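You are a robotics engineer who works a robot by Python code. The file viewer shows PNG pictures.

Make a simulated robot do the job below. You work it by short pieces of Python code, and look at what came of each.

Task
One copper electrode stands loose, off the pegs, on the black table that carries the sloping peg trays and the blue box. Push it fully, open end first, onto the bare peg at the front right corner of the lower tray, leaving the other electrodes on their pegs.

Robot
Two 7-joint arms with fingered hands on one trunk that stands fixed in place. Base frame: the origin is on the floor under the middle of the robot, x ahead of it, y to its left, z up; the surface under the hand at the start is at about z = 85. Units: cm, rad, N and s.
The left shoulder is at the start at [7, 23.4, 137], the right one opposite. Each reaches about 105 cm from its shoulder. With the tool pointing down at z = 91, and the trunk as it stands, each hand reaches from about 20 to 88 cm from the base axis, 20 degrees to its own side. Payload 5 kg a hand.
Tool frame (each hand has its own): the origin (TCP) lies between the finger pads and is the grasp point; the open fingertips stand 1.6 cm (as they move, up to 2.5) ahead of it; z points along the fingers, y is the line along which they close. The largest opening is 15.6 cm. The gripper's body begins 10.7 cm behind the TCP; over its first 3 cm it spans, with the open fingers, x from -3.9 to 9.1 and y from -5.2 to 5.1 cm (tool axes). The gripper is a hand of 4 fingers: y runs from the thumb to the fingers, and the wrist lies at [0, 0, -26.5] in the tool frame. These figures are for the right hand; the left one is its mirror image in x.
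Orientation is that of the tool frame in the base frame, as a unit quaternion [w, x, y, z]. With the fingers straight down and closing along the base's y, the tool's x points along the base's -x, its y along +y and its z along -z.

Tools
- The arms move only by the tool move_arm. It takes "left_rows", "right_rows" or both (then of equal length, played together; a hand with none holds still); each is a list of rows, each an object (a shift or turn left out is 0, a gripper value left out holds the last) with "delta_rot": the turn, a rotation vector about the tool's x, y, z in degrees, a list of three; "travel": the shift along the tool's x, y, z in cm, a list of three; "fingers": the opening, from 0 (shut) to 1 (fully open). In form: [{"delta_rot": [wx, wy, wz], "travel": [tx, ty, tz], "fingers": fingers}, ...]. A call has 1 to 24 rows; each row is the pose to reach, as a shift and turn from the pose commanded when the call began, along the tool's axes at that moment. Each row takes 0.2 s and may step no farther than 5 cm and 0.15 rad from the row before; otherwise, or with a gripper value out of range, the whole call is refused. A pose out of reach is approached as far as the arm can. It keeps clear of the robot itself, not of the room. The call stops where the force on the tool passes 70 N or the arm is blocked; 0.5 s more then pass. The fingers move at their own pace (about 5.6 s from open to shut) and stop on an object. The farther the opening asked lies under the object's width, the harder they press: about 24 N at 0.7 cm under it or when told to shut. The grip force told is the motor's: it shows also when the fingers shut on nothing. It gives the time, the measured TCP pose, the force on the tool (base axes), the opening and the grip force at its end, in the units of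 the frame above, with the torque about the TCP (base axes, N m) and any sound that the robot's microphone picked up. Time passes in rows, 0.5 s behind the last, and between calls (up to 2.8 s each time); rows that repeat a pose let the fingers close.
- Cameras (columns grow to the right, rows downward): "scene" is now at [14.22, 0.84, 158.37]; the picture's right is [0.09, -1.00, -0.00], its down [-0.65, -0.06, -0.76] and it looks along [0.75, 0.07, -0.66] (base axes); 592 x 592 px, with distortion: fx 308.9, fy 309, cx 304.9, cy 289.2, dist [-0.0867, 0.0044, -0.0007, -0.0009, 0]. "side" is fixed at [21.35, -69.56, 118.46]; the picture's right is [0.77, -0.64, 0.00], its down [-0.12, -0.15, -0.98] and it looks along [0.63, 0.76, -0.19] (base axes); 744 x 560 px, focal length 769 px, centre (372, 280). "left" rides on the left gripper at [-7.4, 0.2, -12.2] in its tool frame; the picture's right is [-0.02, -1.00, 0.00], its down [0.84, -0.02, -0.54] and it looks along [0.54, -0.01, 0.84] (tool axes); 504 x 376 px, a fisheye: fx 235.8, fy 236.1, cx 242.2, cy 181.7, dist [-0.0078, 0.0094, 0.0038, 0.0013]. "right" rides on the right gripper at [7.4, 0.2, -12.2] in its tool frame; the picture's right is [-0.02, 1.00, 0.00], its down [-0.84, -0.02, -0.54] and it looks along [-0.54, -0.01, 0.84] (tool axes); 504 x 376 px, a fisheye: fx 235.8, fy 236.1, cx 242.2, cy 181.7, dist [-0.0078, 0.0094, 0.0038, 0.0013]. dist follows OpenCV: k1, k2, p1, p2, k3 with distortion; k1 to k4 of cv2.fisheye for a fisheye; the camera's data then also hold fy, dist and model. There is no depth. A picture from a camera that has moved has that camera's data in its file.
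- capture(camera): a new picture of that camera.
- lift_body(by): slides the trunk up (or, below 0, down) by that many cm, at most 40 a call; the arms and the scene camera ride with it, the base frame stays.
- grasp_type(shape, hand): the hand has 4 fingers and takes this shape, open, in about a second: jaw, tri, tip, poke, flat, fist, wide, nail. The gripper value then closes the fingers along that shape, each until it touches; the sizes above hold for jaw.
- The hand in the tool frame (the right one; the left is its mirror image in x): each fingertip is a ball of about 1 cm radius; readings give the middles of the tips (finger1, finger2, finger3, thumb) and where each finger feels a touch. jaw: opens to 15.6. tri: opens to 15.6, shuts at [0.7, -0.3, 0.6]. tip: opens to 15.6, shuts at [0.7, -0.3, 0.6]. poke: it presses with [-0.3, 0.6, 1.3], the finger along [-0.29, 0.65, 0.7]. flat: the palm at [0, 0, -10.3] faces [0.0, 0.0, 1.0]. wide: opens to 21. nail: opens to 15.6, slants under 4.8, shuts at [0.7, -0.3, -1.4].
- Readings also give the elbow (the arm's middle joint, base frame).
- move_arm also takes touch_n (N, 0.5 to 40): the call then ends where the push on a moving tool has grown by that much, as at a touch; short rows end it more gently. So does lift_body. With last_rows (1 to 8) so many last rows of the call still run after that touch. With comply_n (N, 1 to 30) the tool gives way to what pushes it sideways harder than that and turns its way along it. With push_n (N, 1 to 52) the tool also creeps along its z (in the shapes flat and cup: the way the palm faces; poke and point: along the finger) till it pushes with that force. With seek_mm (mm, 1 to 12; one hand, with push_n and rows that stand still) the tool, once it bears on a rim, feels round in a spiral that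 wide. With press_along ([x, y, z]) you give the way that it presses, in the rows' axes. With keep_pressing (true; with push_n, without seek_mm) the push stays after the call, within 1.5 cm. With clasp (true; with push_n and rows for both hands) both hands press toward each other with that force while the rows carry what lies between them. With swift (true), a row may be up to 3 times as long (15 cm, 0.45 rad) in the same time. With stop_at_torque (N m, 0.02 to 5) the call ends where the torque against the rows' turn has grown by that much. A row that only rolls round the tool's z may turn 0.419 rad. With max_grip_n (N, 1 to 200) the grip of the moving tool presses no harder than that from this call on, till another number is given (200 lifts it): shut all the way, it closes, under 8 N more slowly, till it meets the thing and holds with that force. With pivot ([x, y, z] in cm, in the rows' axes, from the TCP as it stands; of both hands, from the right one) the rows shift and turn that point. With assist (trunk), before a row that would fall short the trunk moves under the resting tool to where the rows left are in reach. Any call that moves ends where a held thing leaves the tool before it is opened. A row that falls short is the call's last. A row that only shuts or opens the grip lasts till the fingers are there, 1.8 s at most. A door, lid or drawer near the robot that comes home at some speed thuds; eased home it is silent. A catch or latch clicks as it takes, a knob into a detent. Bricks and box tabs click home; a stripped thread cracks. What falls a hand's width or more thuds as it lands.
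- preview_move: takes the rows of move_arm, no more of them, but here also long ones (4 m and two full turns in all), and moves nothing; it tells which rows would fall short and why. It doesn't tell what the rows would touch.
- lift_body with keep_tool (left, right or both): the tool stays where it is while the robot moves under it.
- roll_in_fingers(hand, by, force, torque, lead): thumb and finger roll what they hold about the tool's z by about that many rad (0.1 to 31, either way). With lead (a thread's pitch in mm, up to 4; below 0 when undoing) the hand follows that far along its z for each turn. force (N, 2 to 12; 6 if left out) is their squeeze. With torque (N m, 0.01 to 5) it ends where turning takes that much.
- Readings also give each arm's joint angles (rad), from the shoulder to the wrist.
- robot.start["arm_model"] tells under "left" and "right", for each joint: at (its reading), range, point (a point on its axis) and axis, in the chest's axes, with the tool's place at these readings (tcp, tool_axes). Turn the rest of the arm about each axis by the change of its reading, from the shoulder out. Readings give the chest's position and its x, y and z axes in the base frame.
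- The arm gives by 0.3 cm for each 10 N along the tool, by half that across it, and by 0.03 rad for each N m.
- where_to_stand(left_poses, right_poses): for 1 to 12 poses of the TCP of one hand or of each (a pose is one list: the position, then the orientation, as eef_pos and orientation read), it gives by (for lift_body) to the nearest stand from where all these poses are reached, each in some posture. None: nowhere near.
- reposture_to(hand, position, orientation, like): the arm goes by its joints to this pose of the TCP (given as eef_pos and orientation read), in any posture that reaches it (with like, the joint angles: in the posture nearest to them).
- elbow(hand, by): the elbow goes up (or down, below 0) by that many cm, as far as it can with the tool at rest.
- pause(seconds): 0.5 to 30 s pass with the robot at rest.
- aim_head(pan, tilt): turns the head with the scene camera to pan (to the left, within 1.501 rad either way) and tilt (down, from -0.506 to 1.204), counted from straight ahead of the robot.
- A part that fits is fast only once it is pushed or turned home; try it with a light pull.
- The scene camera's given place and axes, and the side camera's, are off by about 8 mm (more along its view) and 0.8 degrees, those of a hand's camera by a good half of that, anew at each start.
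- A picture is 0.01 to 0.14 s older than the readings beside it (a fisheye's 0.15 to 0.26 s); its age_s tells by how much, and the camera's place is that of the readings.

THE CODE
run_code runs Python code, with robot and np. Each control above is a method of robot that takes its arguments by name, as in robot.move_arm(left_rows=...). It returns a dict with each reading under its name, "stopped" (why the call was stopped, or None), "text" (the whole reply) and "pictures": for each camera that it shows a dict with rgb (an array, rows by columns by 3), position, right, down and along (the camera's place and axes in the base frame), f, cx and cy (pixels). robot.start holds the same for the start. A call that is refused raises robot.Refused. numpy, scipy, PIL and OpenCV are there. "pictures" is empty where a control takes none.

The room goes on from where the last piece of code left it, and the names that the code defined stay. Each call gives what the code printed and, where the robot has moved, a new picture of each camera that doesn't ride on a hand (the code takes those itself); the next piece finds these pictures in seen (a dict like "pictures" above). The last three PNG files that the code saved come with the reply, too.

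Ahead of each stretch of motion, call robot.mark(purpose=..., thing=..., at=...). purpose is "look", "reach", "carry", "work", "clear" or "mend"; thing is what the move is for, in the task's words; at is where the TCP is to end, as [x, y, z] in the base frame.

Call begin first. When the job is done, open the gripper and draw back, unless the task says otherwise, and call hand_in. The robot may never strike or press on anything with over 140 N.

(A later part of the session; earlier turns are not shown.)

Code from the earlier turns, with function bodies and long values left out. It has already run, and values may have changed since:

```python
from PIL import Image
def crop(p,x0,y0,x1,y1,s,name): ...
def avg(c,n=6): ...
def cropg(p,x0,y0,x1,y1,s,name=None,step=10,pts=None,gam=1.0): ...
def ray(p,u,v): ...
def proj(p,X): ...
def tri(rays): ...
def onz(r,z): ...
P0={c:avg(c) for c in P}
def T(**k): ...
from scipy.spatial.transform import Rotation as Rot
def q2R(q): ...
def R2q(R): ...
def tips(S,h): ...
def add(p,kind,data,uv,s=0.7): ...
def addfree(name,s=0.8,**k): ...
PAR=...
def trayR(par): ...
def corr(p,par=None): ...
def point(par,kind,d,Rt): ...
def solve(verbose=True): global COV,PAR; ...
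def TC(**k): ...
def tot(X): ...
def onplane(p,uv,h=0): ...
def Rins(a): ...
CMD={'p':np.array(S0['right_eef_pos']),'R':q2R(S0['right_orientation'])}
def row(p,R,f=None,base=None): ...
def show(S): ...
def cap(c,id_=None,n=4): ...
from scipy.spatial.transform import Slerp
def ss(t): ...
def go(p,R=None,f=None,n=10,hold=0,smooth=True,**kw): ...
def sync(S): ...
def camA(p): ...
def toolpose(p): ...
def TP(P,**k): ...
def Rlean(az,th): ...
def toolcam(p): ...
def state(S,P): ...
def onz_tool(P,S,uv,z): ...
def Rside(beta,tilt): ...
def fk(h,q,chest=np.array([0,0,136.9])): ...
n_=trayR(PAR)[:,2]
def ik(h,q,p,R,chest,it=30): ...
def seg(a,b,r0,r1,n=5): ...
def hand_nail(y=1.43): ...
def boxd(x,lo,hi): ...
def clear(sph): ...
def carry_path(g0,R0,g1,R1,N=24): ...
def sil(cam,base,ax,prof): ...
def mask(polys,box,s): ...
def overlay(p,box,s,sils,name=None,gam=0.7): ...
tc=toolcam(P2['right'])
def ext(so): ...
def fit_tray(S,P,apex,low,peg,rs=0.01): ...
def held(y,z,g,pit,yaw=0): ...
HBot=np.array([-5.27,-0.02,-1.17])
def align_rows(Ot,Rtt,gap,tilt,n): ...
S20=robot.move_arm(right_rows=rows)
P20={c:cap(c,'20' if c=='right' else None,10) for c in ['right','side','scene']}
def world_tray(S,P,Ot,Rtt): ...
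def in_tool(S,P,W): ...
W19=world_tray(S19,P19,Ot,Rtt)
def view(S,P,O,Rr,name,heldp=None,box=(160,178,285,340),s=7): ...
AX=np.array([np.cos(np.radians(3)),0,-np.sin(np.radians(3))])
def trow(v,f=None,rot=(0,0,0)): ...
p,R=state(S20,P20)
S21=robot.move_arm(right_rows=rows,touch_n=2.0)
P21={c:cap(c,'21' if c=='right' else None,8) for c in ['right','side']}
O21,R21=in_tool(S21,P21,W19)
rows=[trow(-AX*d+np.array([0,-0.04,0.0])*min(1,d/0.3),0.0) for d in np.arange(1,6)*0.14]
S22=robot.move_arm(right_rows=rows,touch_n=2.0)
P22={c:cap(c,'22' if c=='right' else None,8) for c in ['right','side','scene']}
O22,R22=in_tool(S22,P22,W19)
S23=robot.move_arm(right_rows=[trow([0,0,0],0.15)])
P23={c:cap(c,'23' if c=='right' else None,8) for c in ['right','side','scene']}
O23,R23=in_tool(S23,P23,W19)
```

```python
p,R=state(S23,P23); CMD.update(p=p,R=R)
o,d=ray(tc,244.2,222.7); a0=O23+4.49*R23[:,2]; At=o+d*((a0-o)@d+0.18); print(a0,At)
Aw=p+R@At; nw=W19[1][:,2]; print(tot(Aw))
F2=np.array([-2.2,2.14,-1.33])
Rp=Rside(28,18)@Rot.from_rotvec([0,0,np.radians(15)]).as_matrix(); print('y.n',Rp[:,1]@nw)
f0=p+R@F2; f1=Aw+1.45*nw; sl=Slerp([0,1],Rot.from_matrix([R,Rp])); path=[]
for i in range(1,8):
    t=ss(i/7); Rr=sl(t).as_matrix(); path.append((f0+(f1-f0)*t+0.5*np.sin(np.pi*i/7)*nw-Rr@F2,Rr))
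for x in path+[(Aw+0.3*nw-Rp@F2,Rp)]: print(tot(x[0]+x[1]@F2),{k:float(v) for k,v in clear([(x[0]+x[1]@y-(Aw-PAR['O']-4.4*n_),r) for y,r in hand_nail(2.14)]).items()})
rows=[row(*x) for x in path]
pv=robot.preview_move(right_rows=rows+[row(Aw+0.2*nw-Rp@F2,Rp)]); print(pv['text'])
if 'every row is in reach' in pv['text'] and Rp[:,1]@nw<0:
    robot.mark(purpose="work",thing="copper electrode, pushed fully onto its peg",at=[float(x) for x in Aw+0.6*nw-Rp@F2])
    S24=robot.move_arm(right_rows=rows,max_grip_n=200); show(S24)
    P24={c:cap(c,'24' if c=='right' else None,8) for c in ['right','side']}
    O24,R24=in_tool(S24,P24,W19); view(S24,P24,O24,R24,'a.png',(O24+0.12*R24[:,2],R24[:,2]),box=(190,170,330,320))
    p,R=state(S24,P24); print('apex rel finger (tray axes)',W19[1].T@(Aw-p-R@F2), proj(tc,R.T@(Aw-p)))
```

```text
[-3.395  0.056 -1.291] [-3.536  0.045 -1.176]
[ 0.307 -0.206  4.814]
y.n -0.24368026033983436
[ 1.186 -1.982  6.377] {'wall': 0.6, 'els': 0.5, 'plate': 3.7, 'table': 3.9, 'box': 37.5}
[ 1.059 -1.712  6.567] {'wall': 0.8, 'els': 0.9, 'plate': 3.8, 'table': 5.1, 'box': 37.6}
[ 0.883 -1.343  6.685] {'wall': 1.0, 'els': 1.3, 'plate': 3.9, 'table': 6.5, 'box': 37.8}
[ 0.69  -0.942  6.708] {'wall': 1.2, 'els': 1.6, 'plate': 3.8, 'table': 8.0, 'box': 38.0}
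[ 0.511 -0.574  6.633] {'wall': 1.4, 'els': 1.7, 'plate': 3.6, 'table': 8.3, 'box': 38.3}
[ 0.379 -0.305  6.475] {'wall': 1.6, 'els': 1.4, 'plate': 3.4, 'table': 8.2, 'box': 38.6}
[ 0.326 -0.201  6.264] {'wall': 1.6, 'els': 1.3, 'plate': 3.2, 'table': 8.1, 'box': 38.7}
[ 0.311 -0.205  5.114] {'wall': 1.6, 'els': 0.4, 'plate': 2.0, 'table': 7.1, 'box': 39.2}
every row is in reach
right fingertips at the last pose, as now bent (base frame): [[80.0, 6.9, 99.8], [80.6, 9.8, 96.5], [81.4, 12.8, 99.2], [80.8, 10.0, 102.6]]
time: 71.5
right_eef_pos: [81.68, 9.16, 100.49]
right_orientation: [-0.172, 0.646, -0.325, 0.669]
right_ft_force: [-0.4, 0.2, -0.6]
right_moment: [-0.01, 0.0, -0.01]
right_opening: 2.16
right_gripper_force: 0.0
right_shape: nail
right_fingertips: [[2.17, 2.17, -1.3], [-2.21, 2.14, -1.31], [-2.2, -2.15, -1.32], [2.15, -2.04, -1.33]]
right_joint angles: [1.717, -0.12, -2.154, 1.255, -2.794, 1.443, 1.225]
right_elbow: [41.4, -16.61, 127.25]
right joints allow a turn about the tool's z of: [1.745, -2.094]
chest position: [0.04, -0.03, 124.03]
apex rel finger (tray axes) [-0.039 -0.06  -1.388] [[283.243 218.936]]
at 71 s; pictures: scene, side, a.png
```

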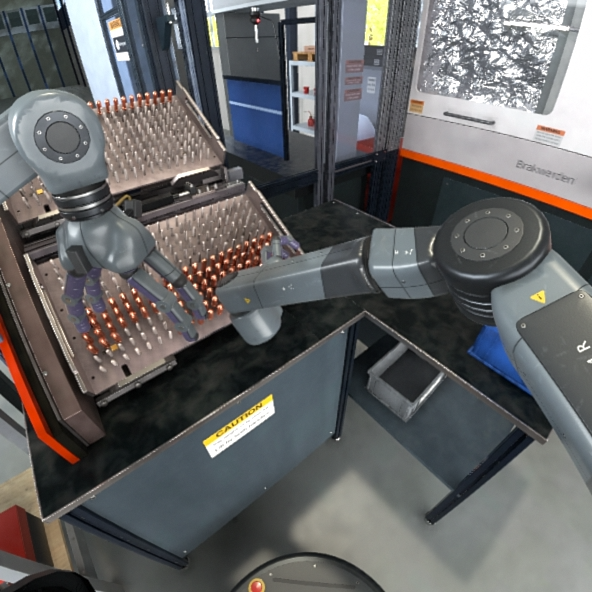

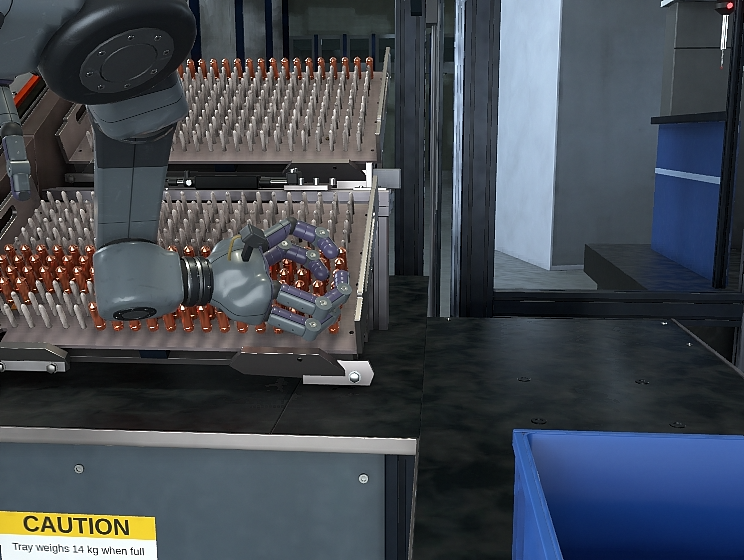

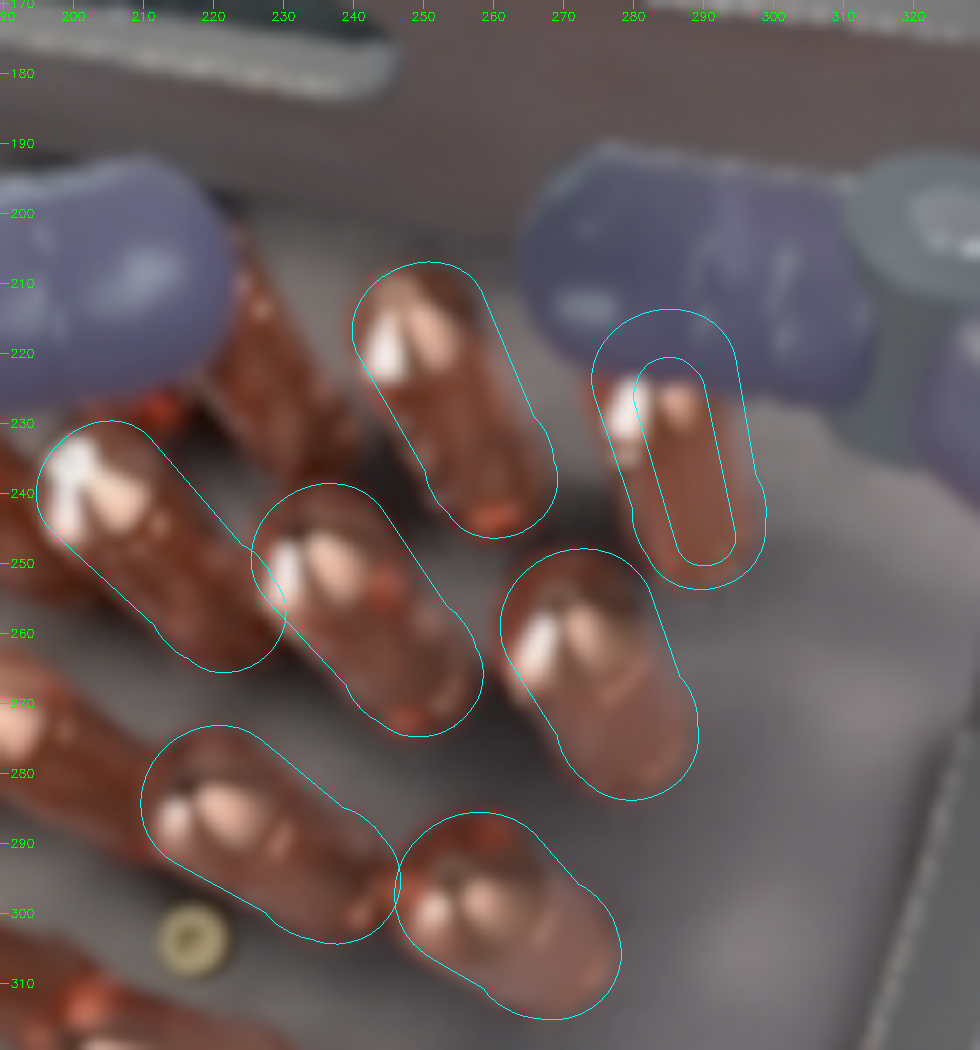

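```python
p,R=state(S24,P24); dn=-(R.T@nw); lat=np.array([0,-0.05,0])
rows=[trow(dn*d+lat) for d in [0.2,0.4,0.55,0.7,0.82,0.94,1.06,1.18,1.3,1.4,1.5]]
S25=robot.move_arm(right_rows=rows,touch_n=12); show(S25)
P25={c:cap(c,'25' if c=='right' else None,8) for c in ['right','side']}
O25,R25=in_tool(S25,P25,W19); view(S25,P25,O25,R25,'a.png',(O25+0.12*R25[:,2],R25[:,2]),box=(190,170,330,320))
p2,R2=state(S25,P25); print('moved',W19[1].T@(p2-p),'force',W19[1].T@S25['right_ft_force'],'finger over apex',W19[1].T@(tips(S25,'right')[1]-Aw))
Image.fromarray(np.hstack([cropg(P['side'],300,290,360,350,9) for P in(P24,P25)])).save('b.png')
```

```text
time: 74.0
right_eef_pos: [81.8, 9.32, 100.21]
right_orientation: [-0.168, 0.647, -0.323, 0.67]
right_ft_force: [-1.8, -0.9, 5.0]
right_moment: [-0.08, 0.14, 0.0]
right_opening: 2.34
right_gripper_force: 0.0
right_shape: nail
right_fingertips: [[2.17, 2.17, -1.3], [-2.14, 2.21, -1.29], [-2.2, -2.15, -1.32], [2.15, -2.04, -1.33]]
right_touch: [-, [-2.94, 2.74, -1.21], -, -]
right_joint angles: [1.702, -0.133, -2.155, 1.223, -2.798, 1.435, 1.211]
right_elbow: [41.43, -16.02, 126.82]
right joints allow a turn about the tool's z of: [1.745, -2.094]
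chest position: [-0.18, -0.04, 123.94]
stopped in row 10 (right hand): the force on the tool changed by as much as was asked; the commanded pose now lies on the row's line, as far along as the tool got
moved [-0.04   0.044 -0.476] force [-0.707  0.789  5.285] finger over apex [ 0.053 -0.025  1.021]
at 74 s; pictures: scene, side, a.png, b.png
```

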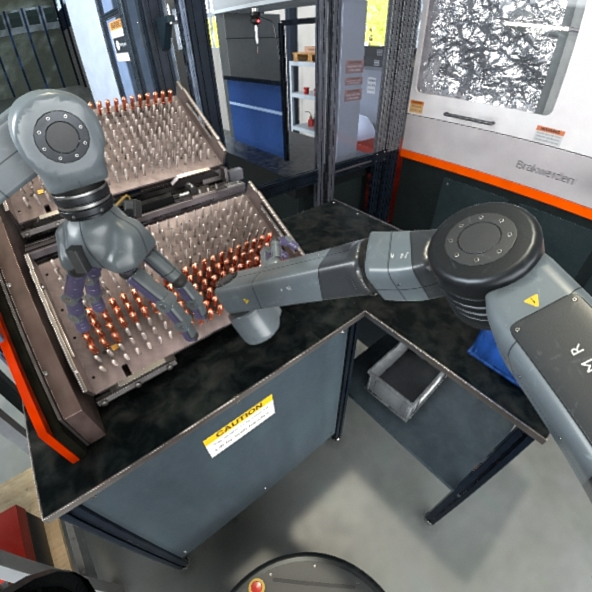

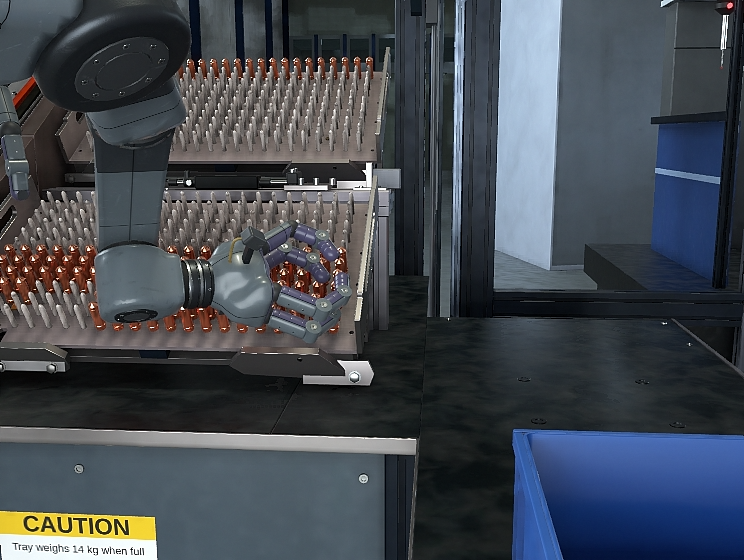

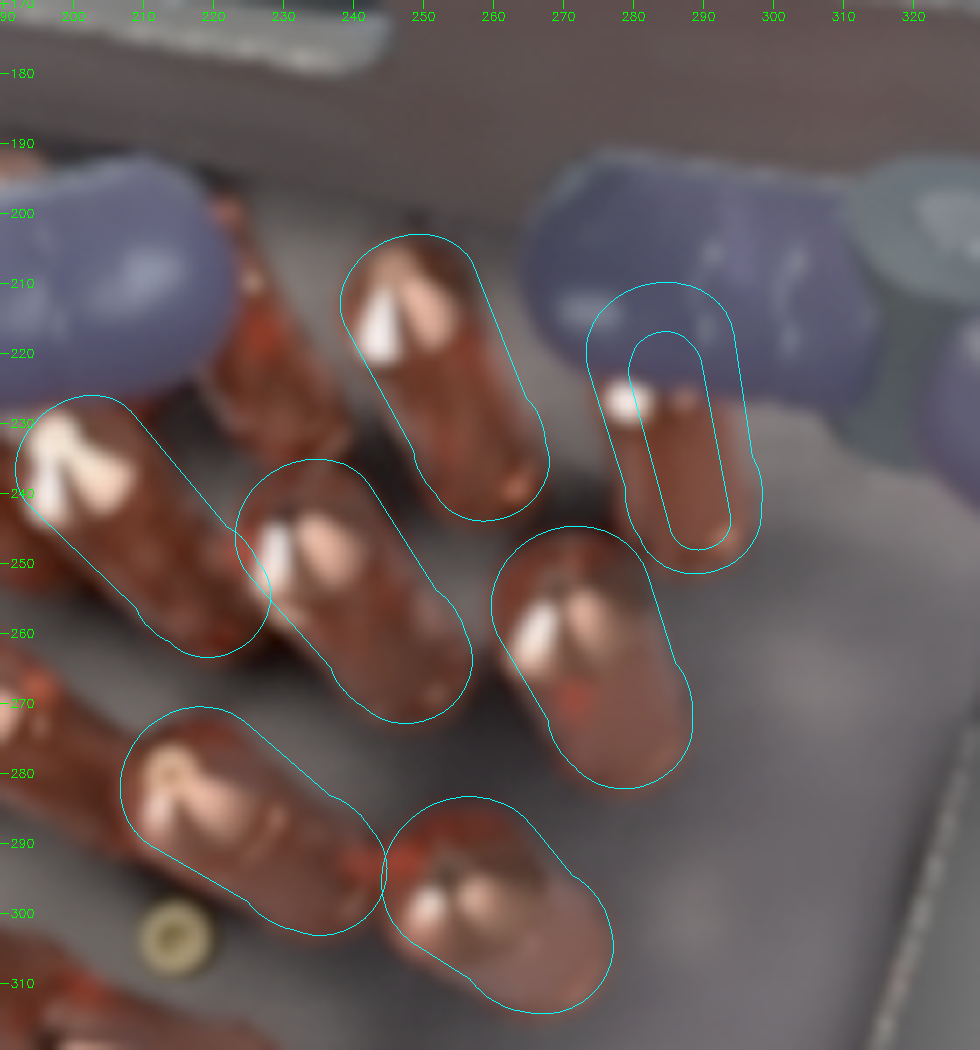

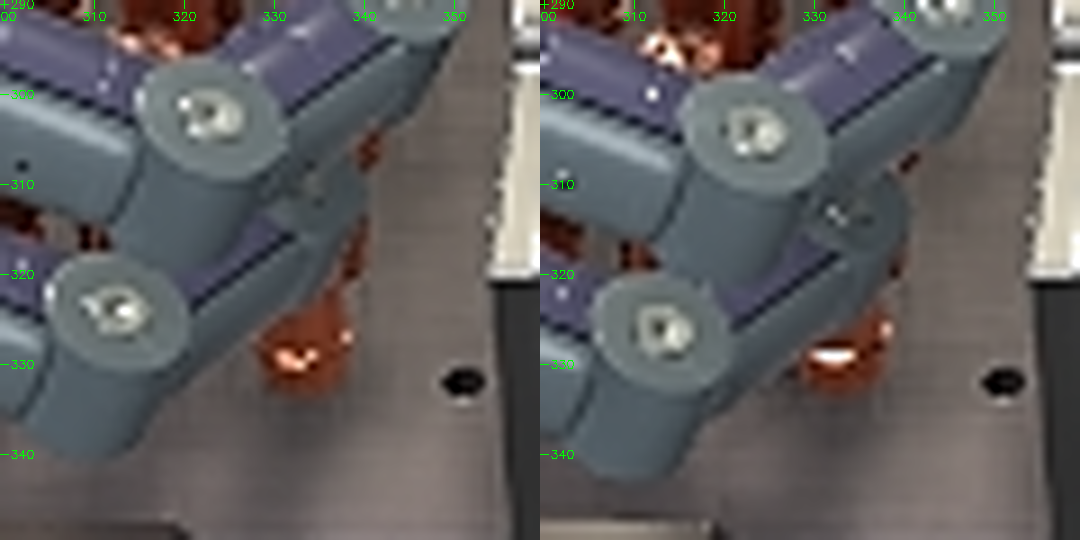

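```python
p,R=state(S25,P25); CMD.update(p=p,R=R)
pe=p+12*nw+np.array([-1,-4,0.]); path=[]
for i in range(1,11):
    t=ss(i/10); path.append((p+12*nw*t+np.array([-1,-4,0.])*t*t,R))
rows=[row(*x,None if i<4 else 0.4) for i,x in enumerate(path)]
pv=robot.preview_move(right_rows=rows); print(pv['text'])
if 'every row is in reach' in pv['text']:
    robot.mark(purpose="clear",thing="copper electrode on its peg",at=[float(x) for x in pe])
    S26=robot.move_arm(right_rows=rows); show(S26)
    P26={c:cap(c,'26' if c=='right' else None,8) for c in ['right','side','scene']}
    Image.fromarray(np.hstack([cropg(P['side'],282,282,346,342,10) for P in(P0,P26)])).save('a.png')
    Image.fromarray(np.vstack([cropg(P['side'],0,225,380,365,3,step=50) for P in(P0,P26)])).save('b.png')
    cropg(P26['right'],0,0,504,376,2,'c.png',step=50)
```

```text
every row is in reach
right fingertips at the last pose, as now bent (base frame): [[74.8, -1.6, 110.6], [75.4, 1.2, 107.3], [76.2, 4.4, 110.1], [75.7, 1.5, 113.4]]
time: 76.4
right_eef_pos: [76.8, 1.23, 110.33]
right_orientation: [-0.172, 0.648, -0.324, 0.668]
right_ft_force: [0.0, 0.5, -0.9]
right_moment: [-0.01, 0.01, 0.02]
right_opening: 6.23
right_gripper_force: 0.1
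right_shape: nail
right_fingertips: [[2.19, 4.1, -0.19], [-2.22, 3.99, -0.21], [-2.27, -4.06, -0.15], [2.15, -4.13, -0.14]]
right_joint angles: [2.035, 0.11, -2.18, 1.689, -2.662, 1.496, 1.264]
right_elbow: [39.19, -24.56, 138.36]
right joints allow a turn about the tool's z of: [1.92, -2.094]
chest position: [0.03, 0.04, 123.97]
at 76 s; pictures: scene, side, a.png, b.png, c.png
```

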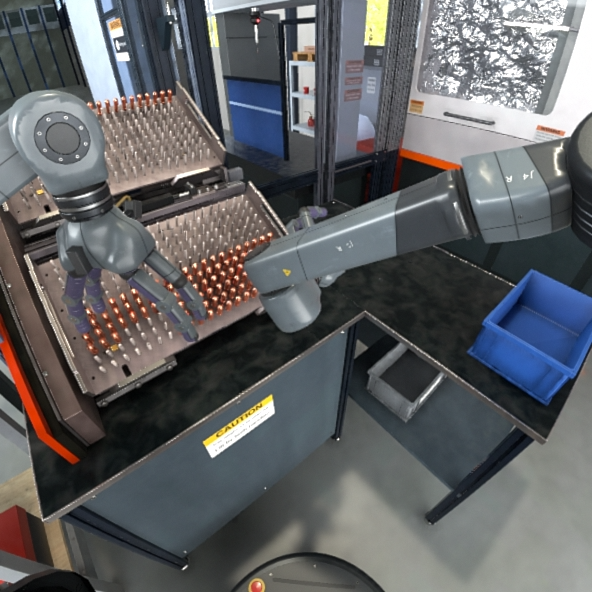

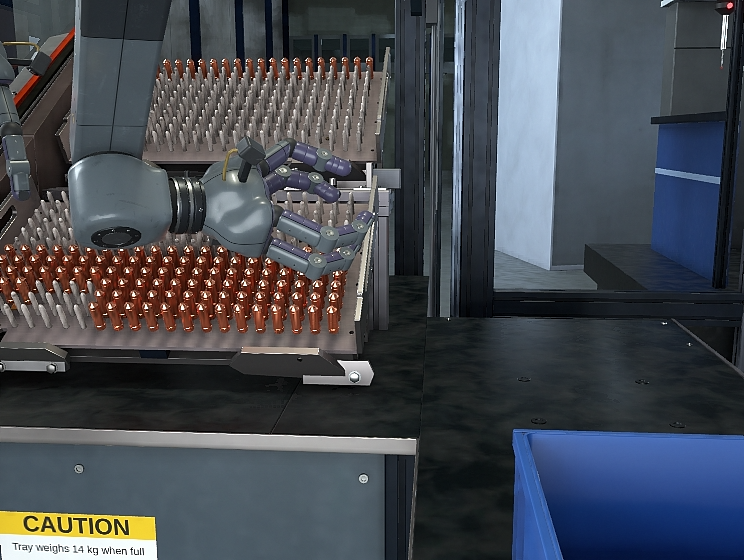

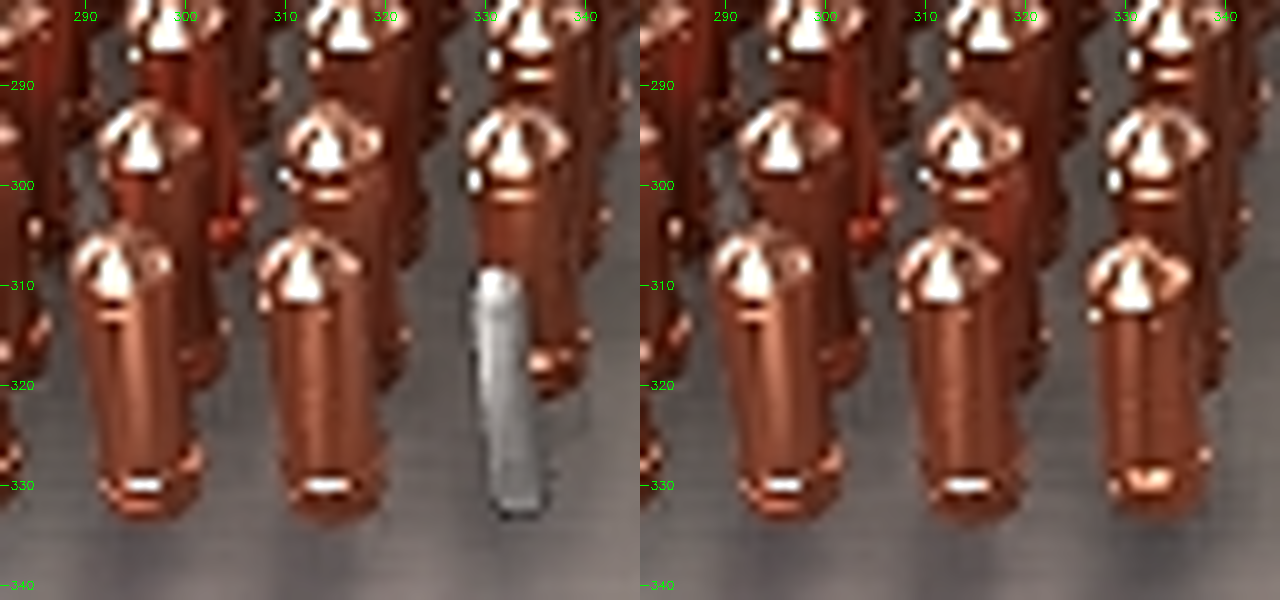

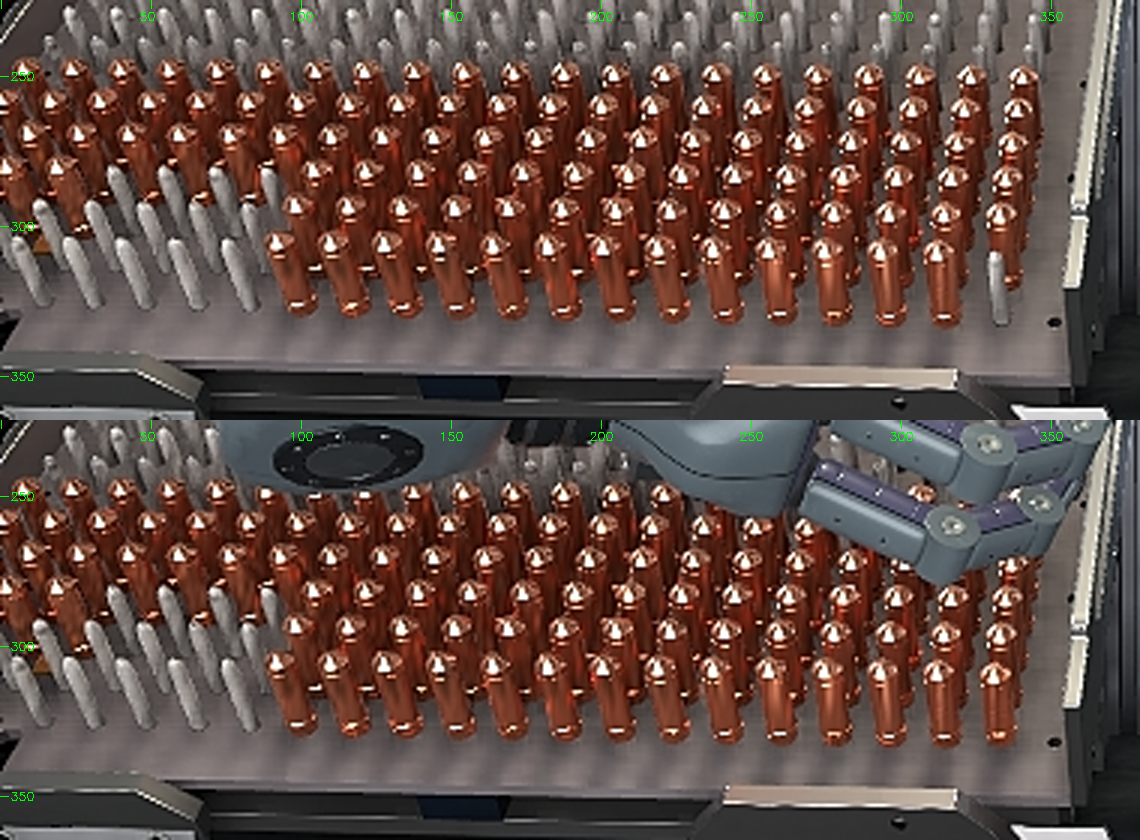

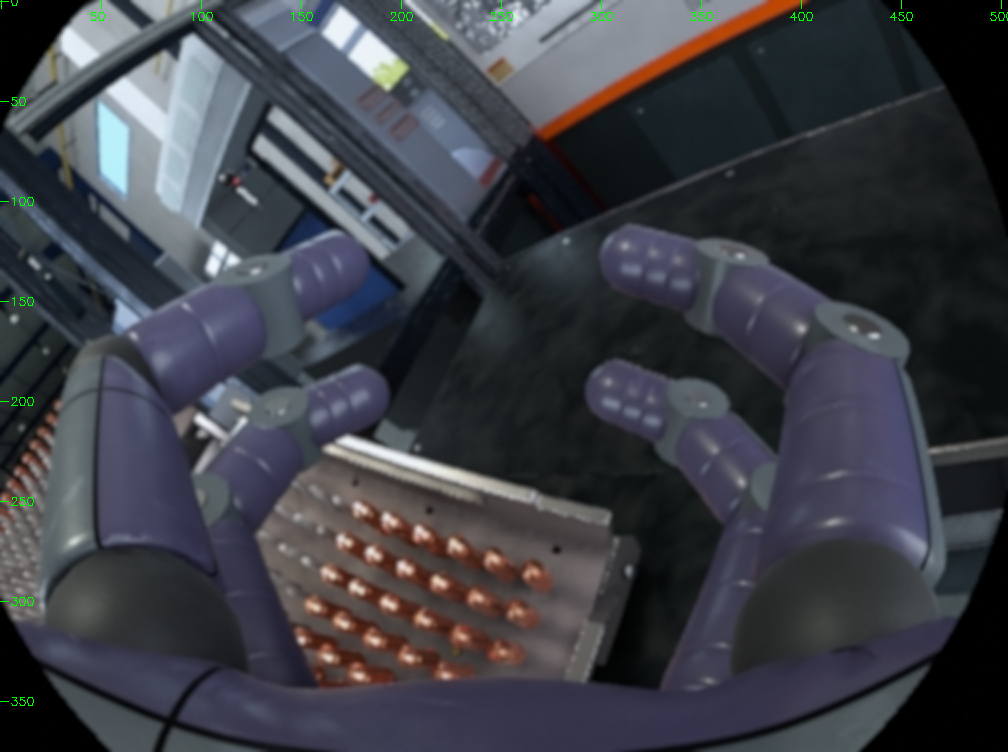

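Request:
hand_in()

```text
Handed in.
```

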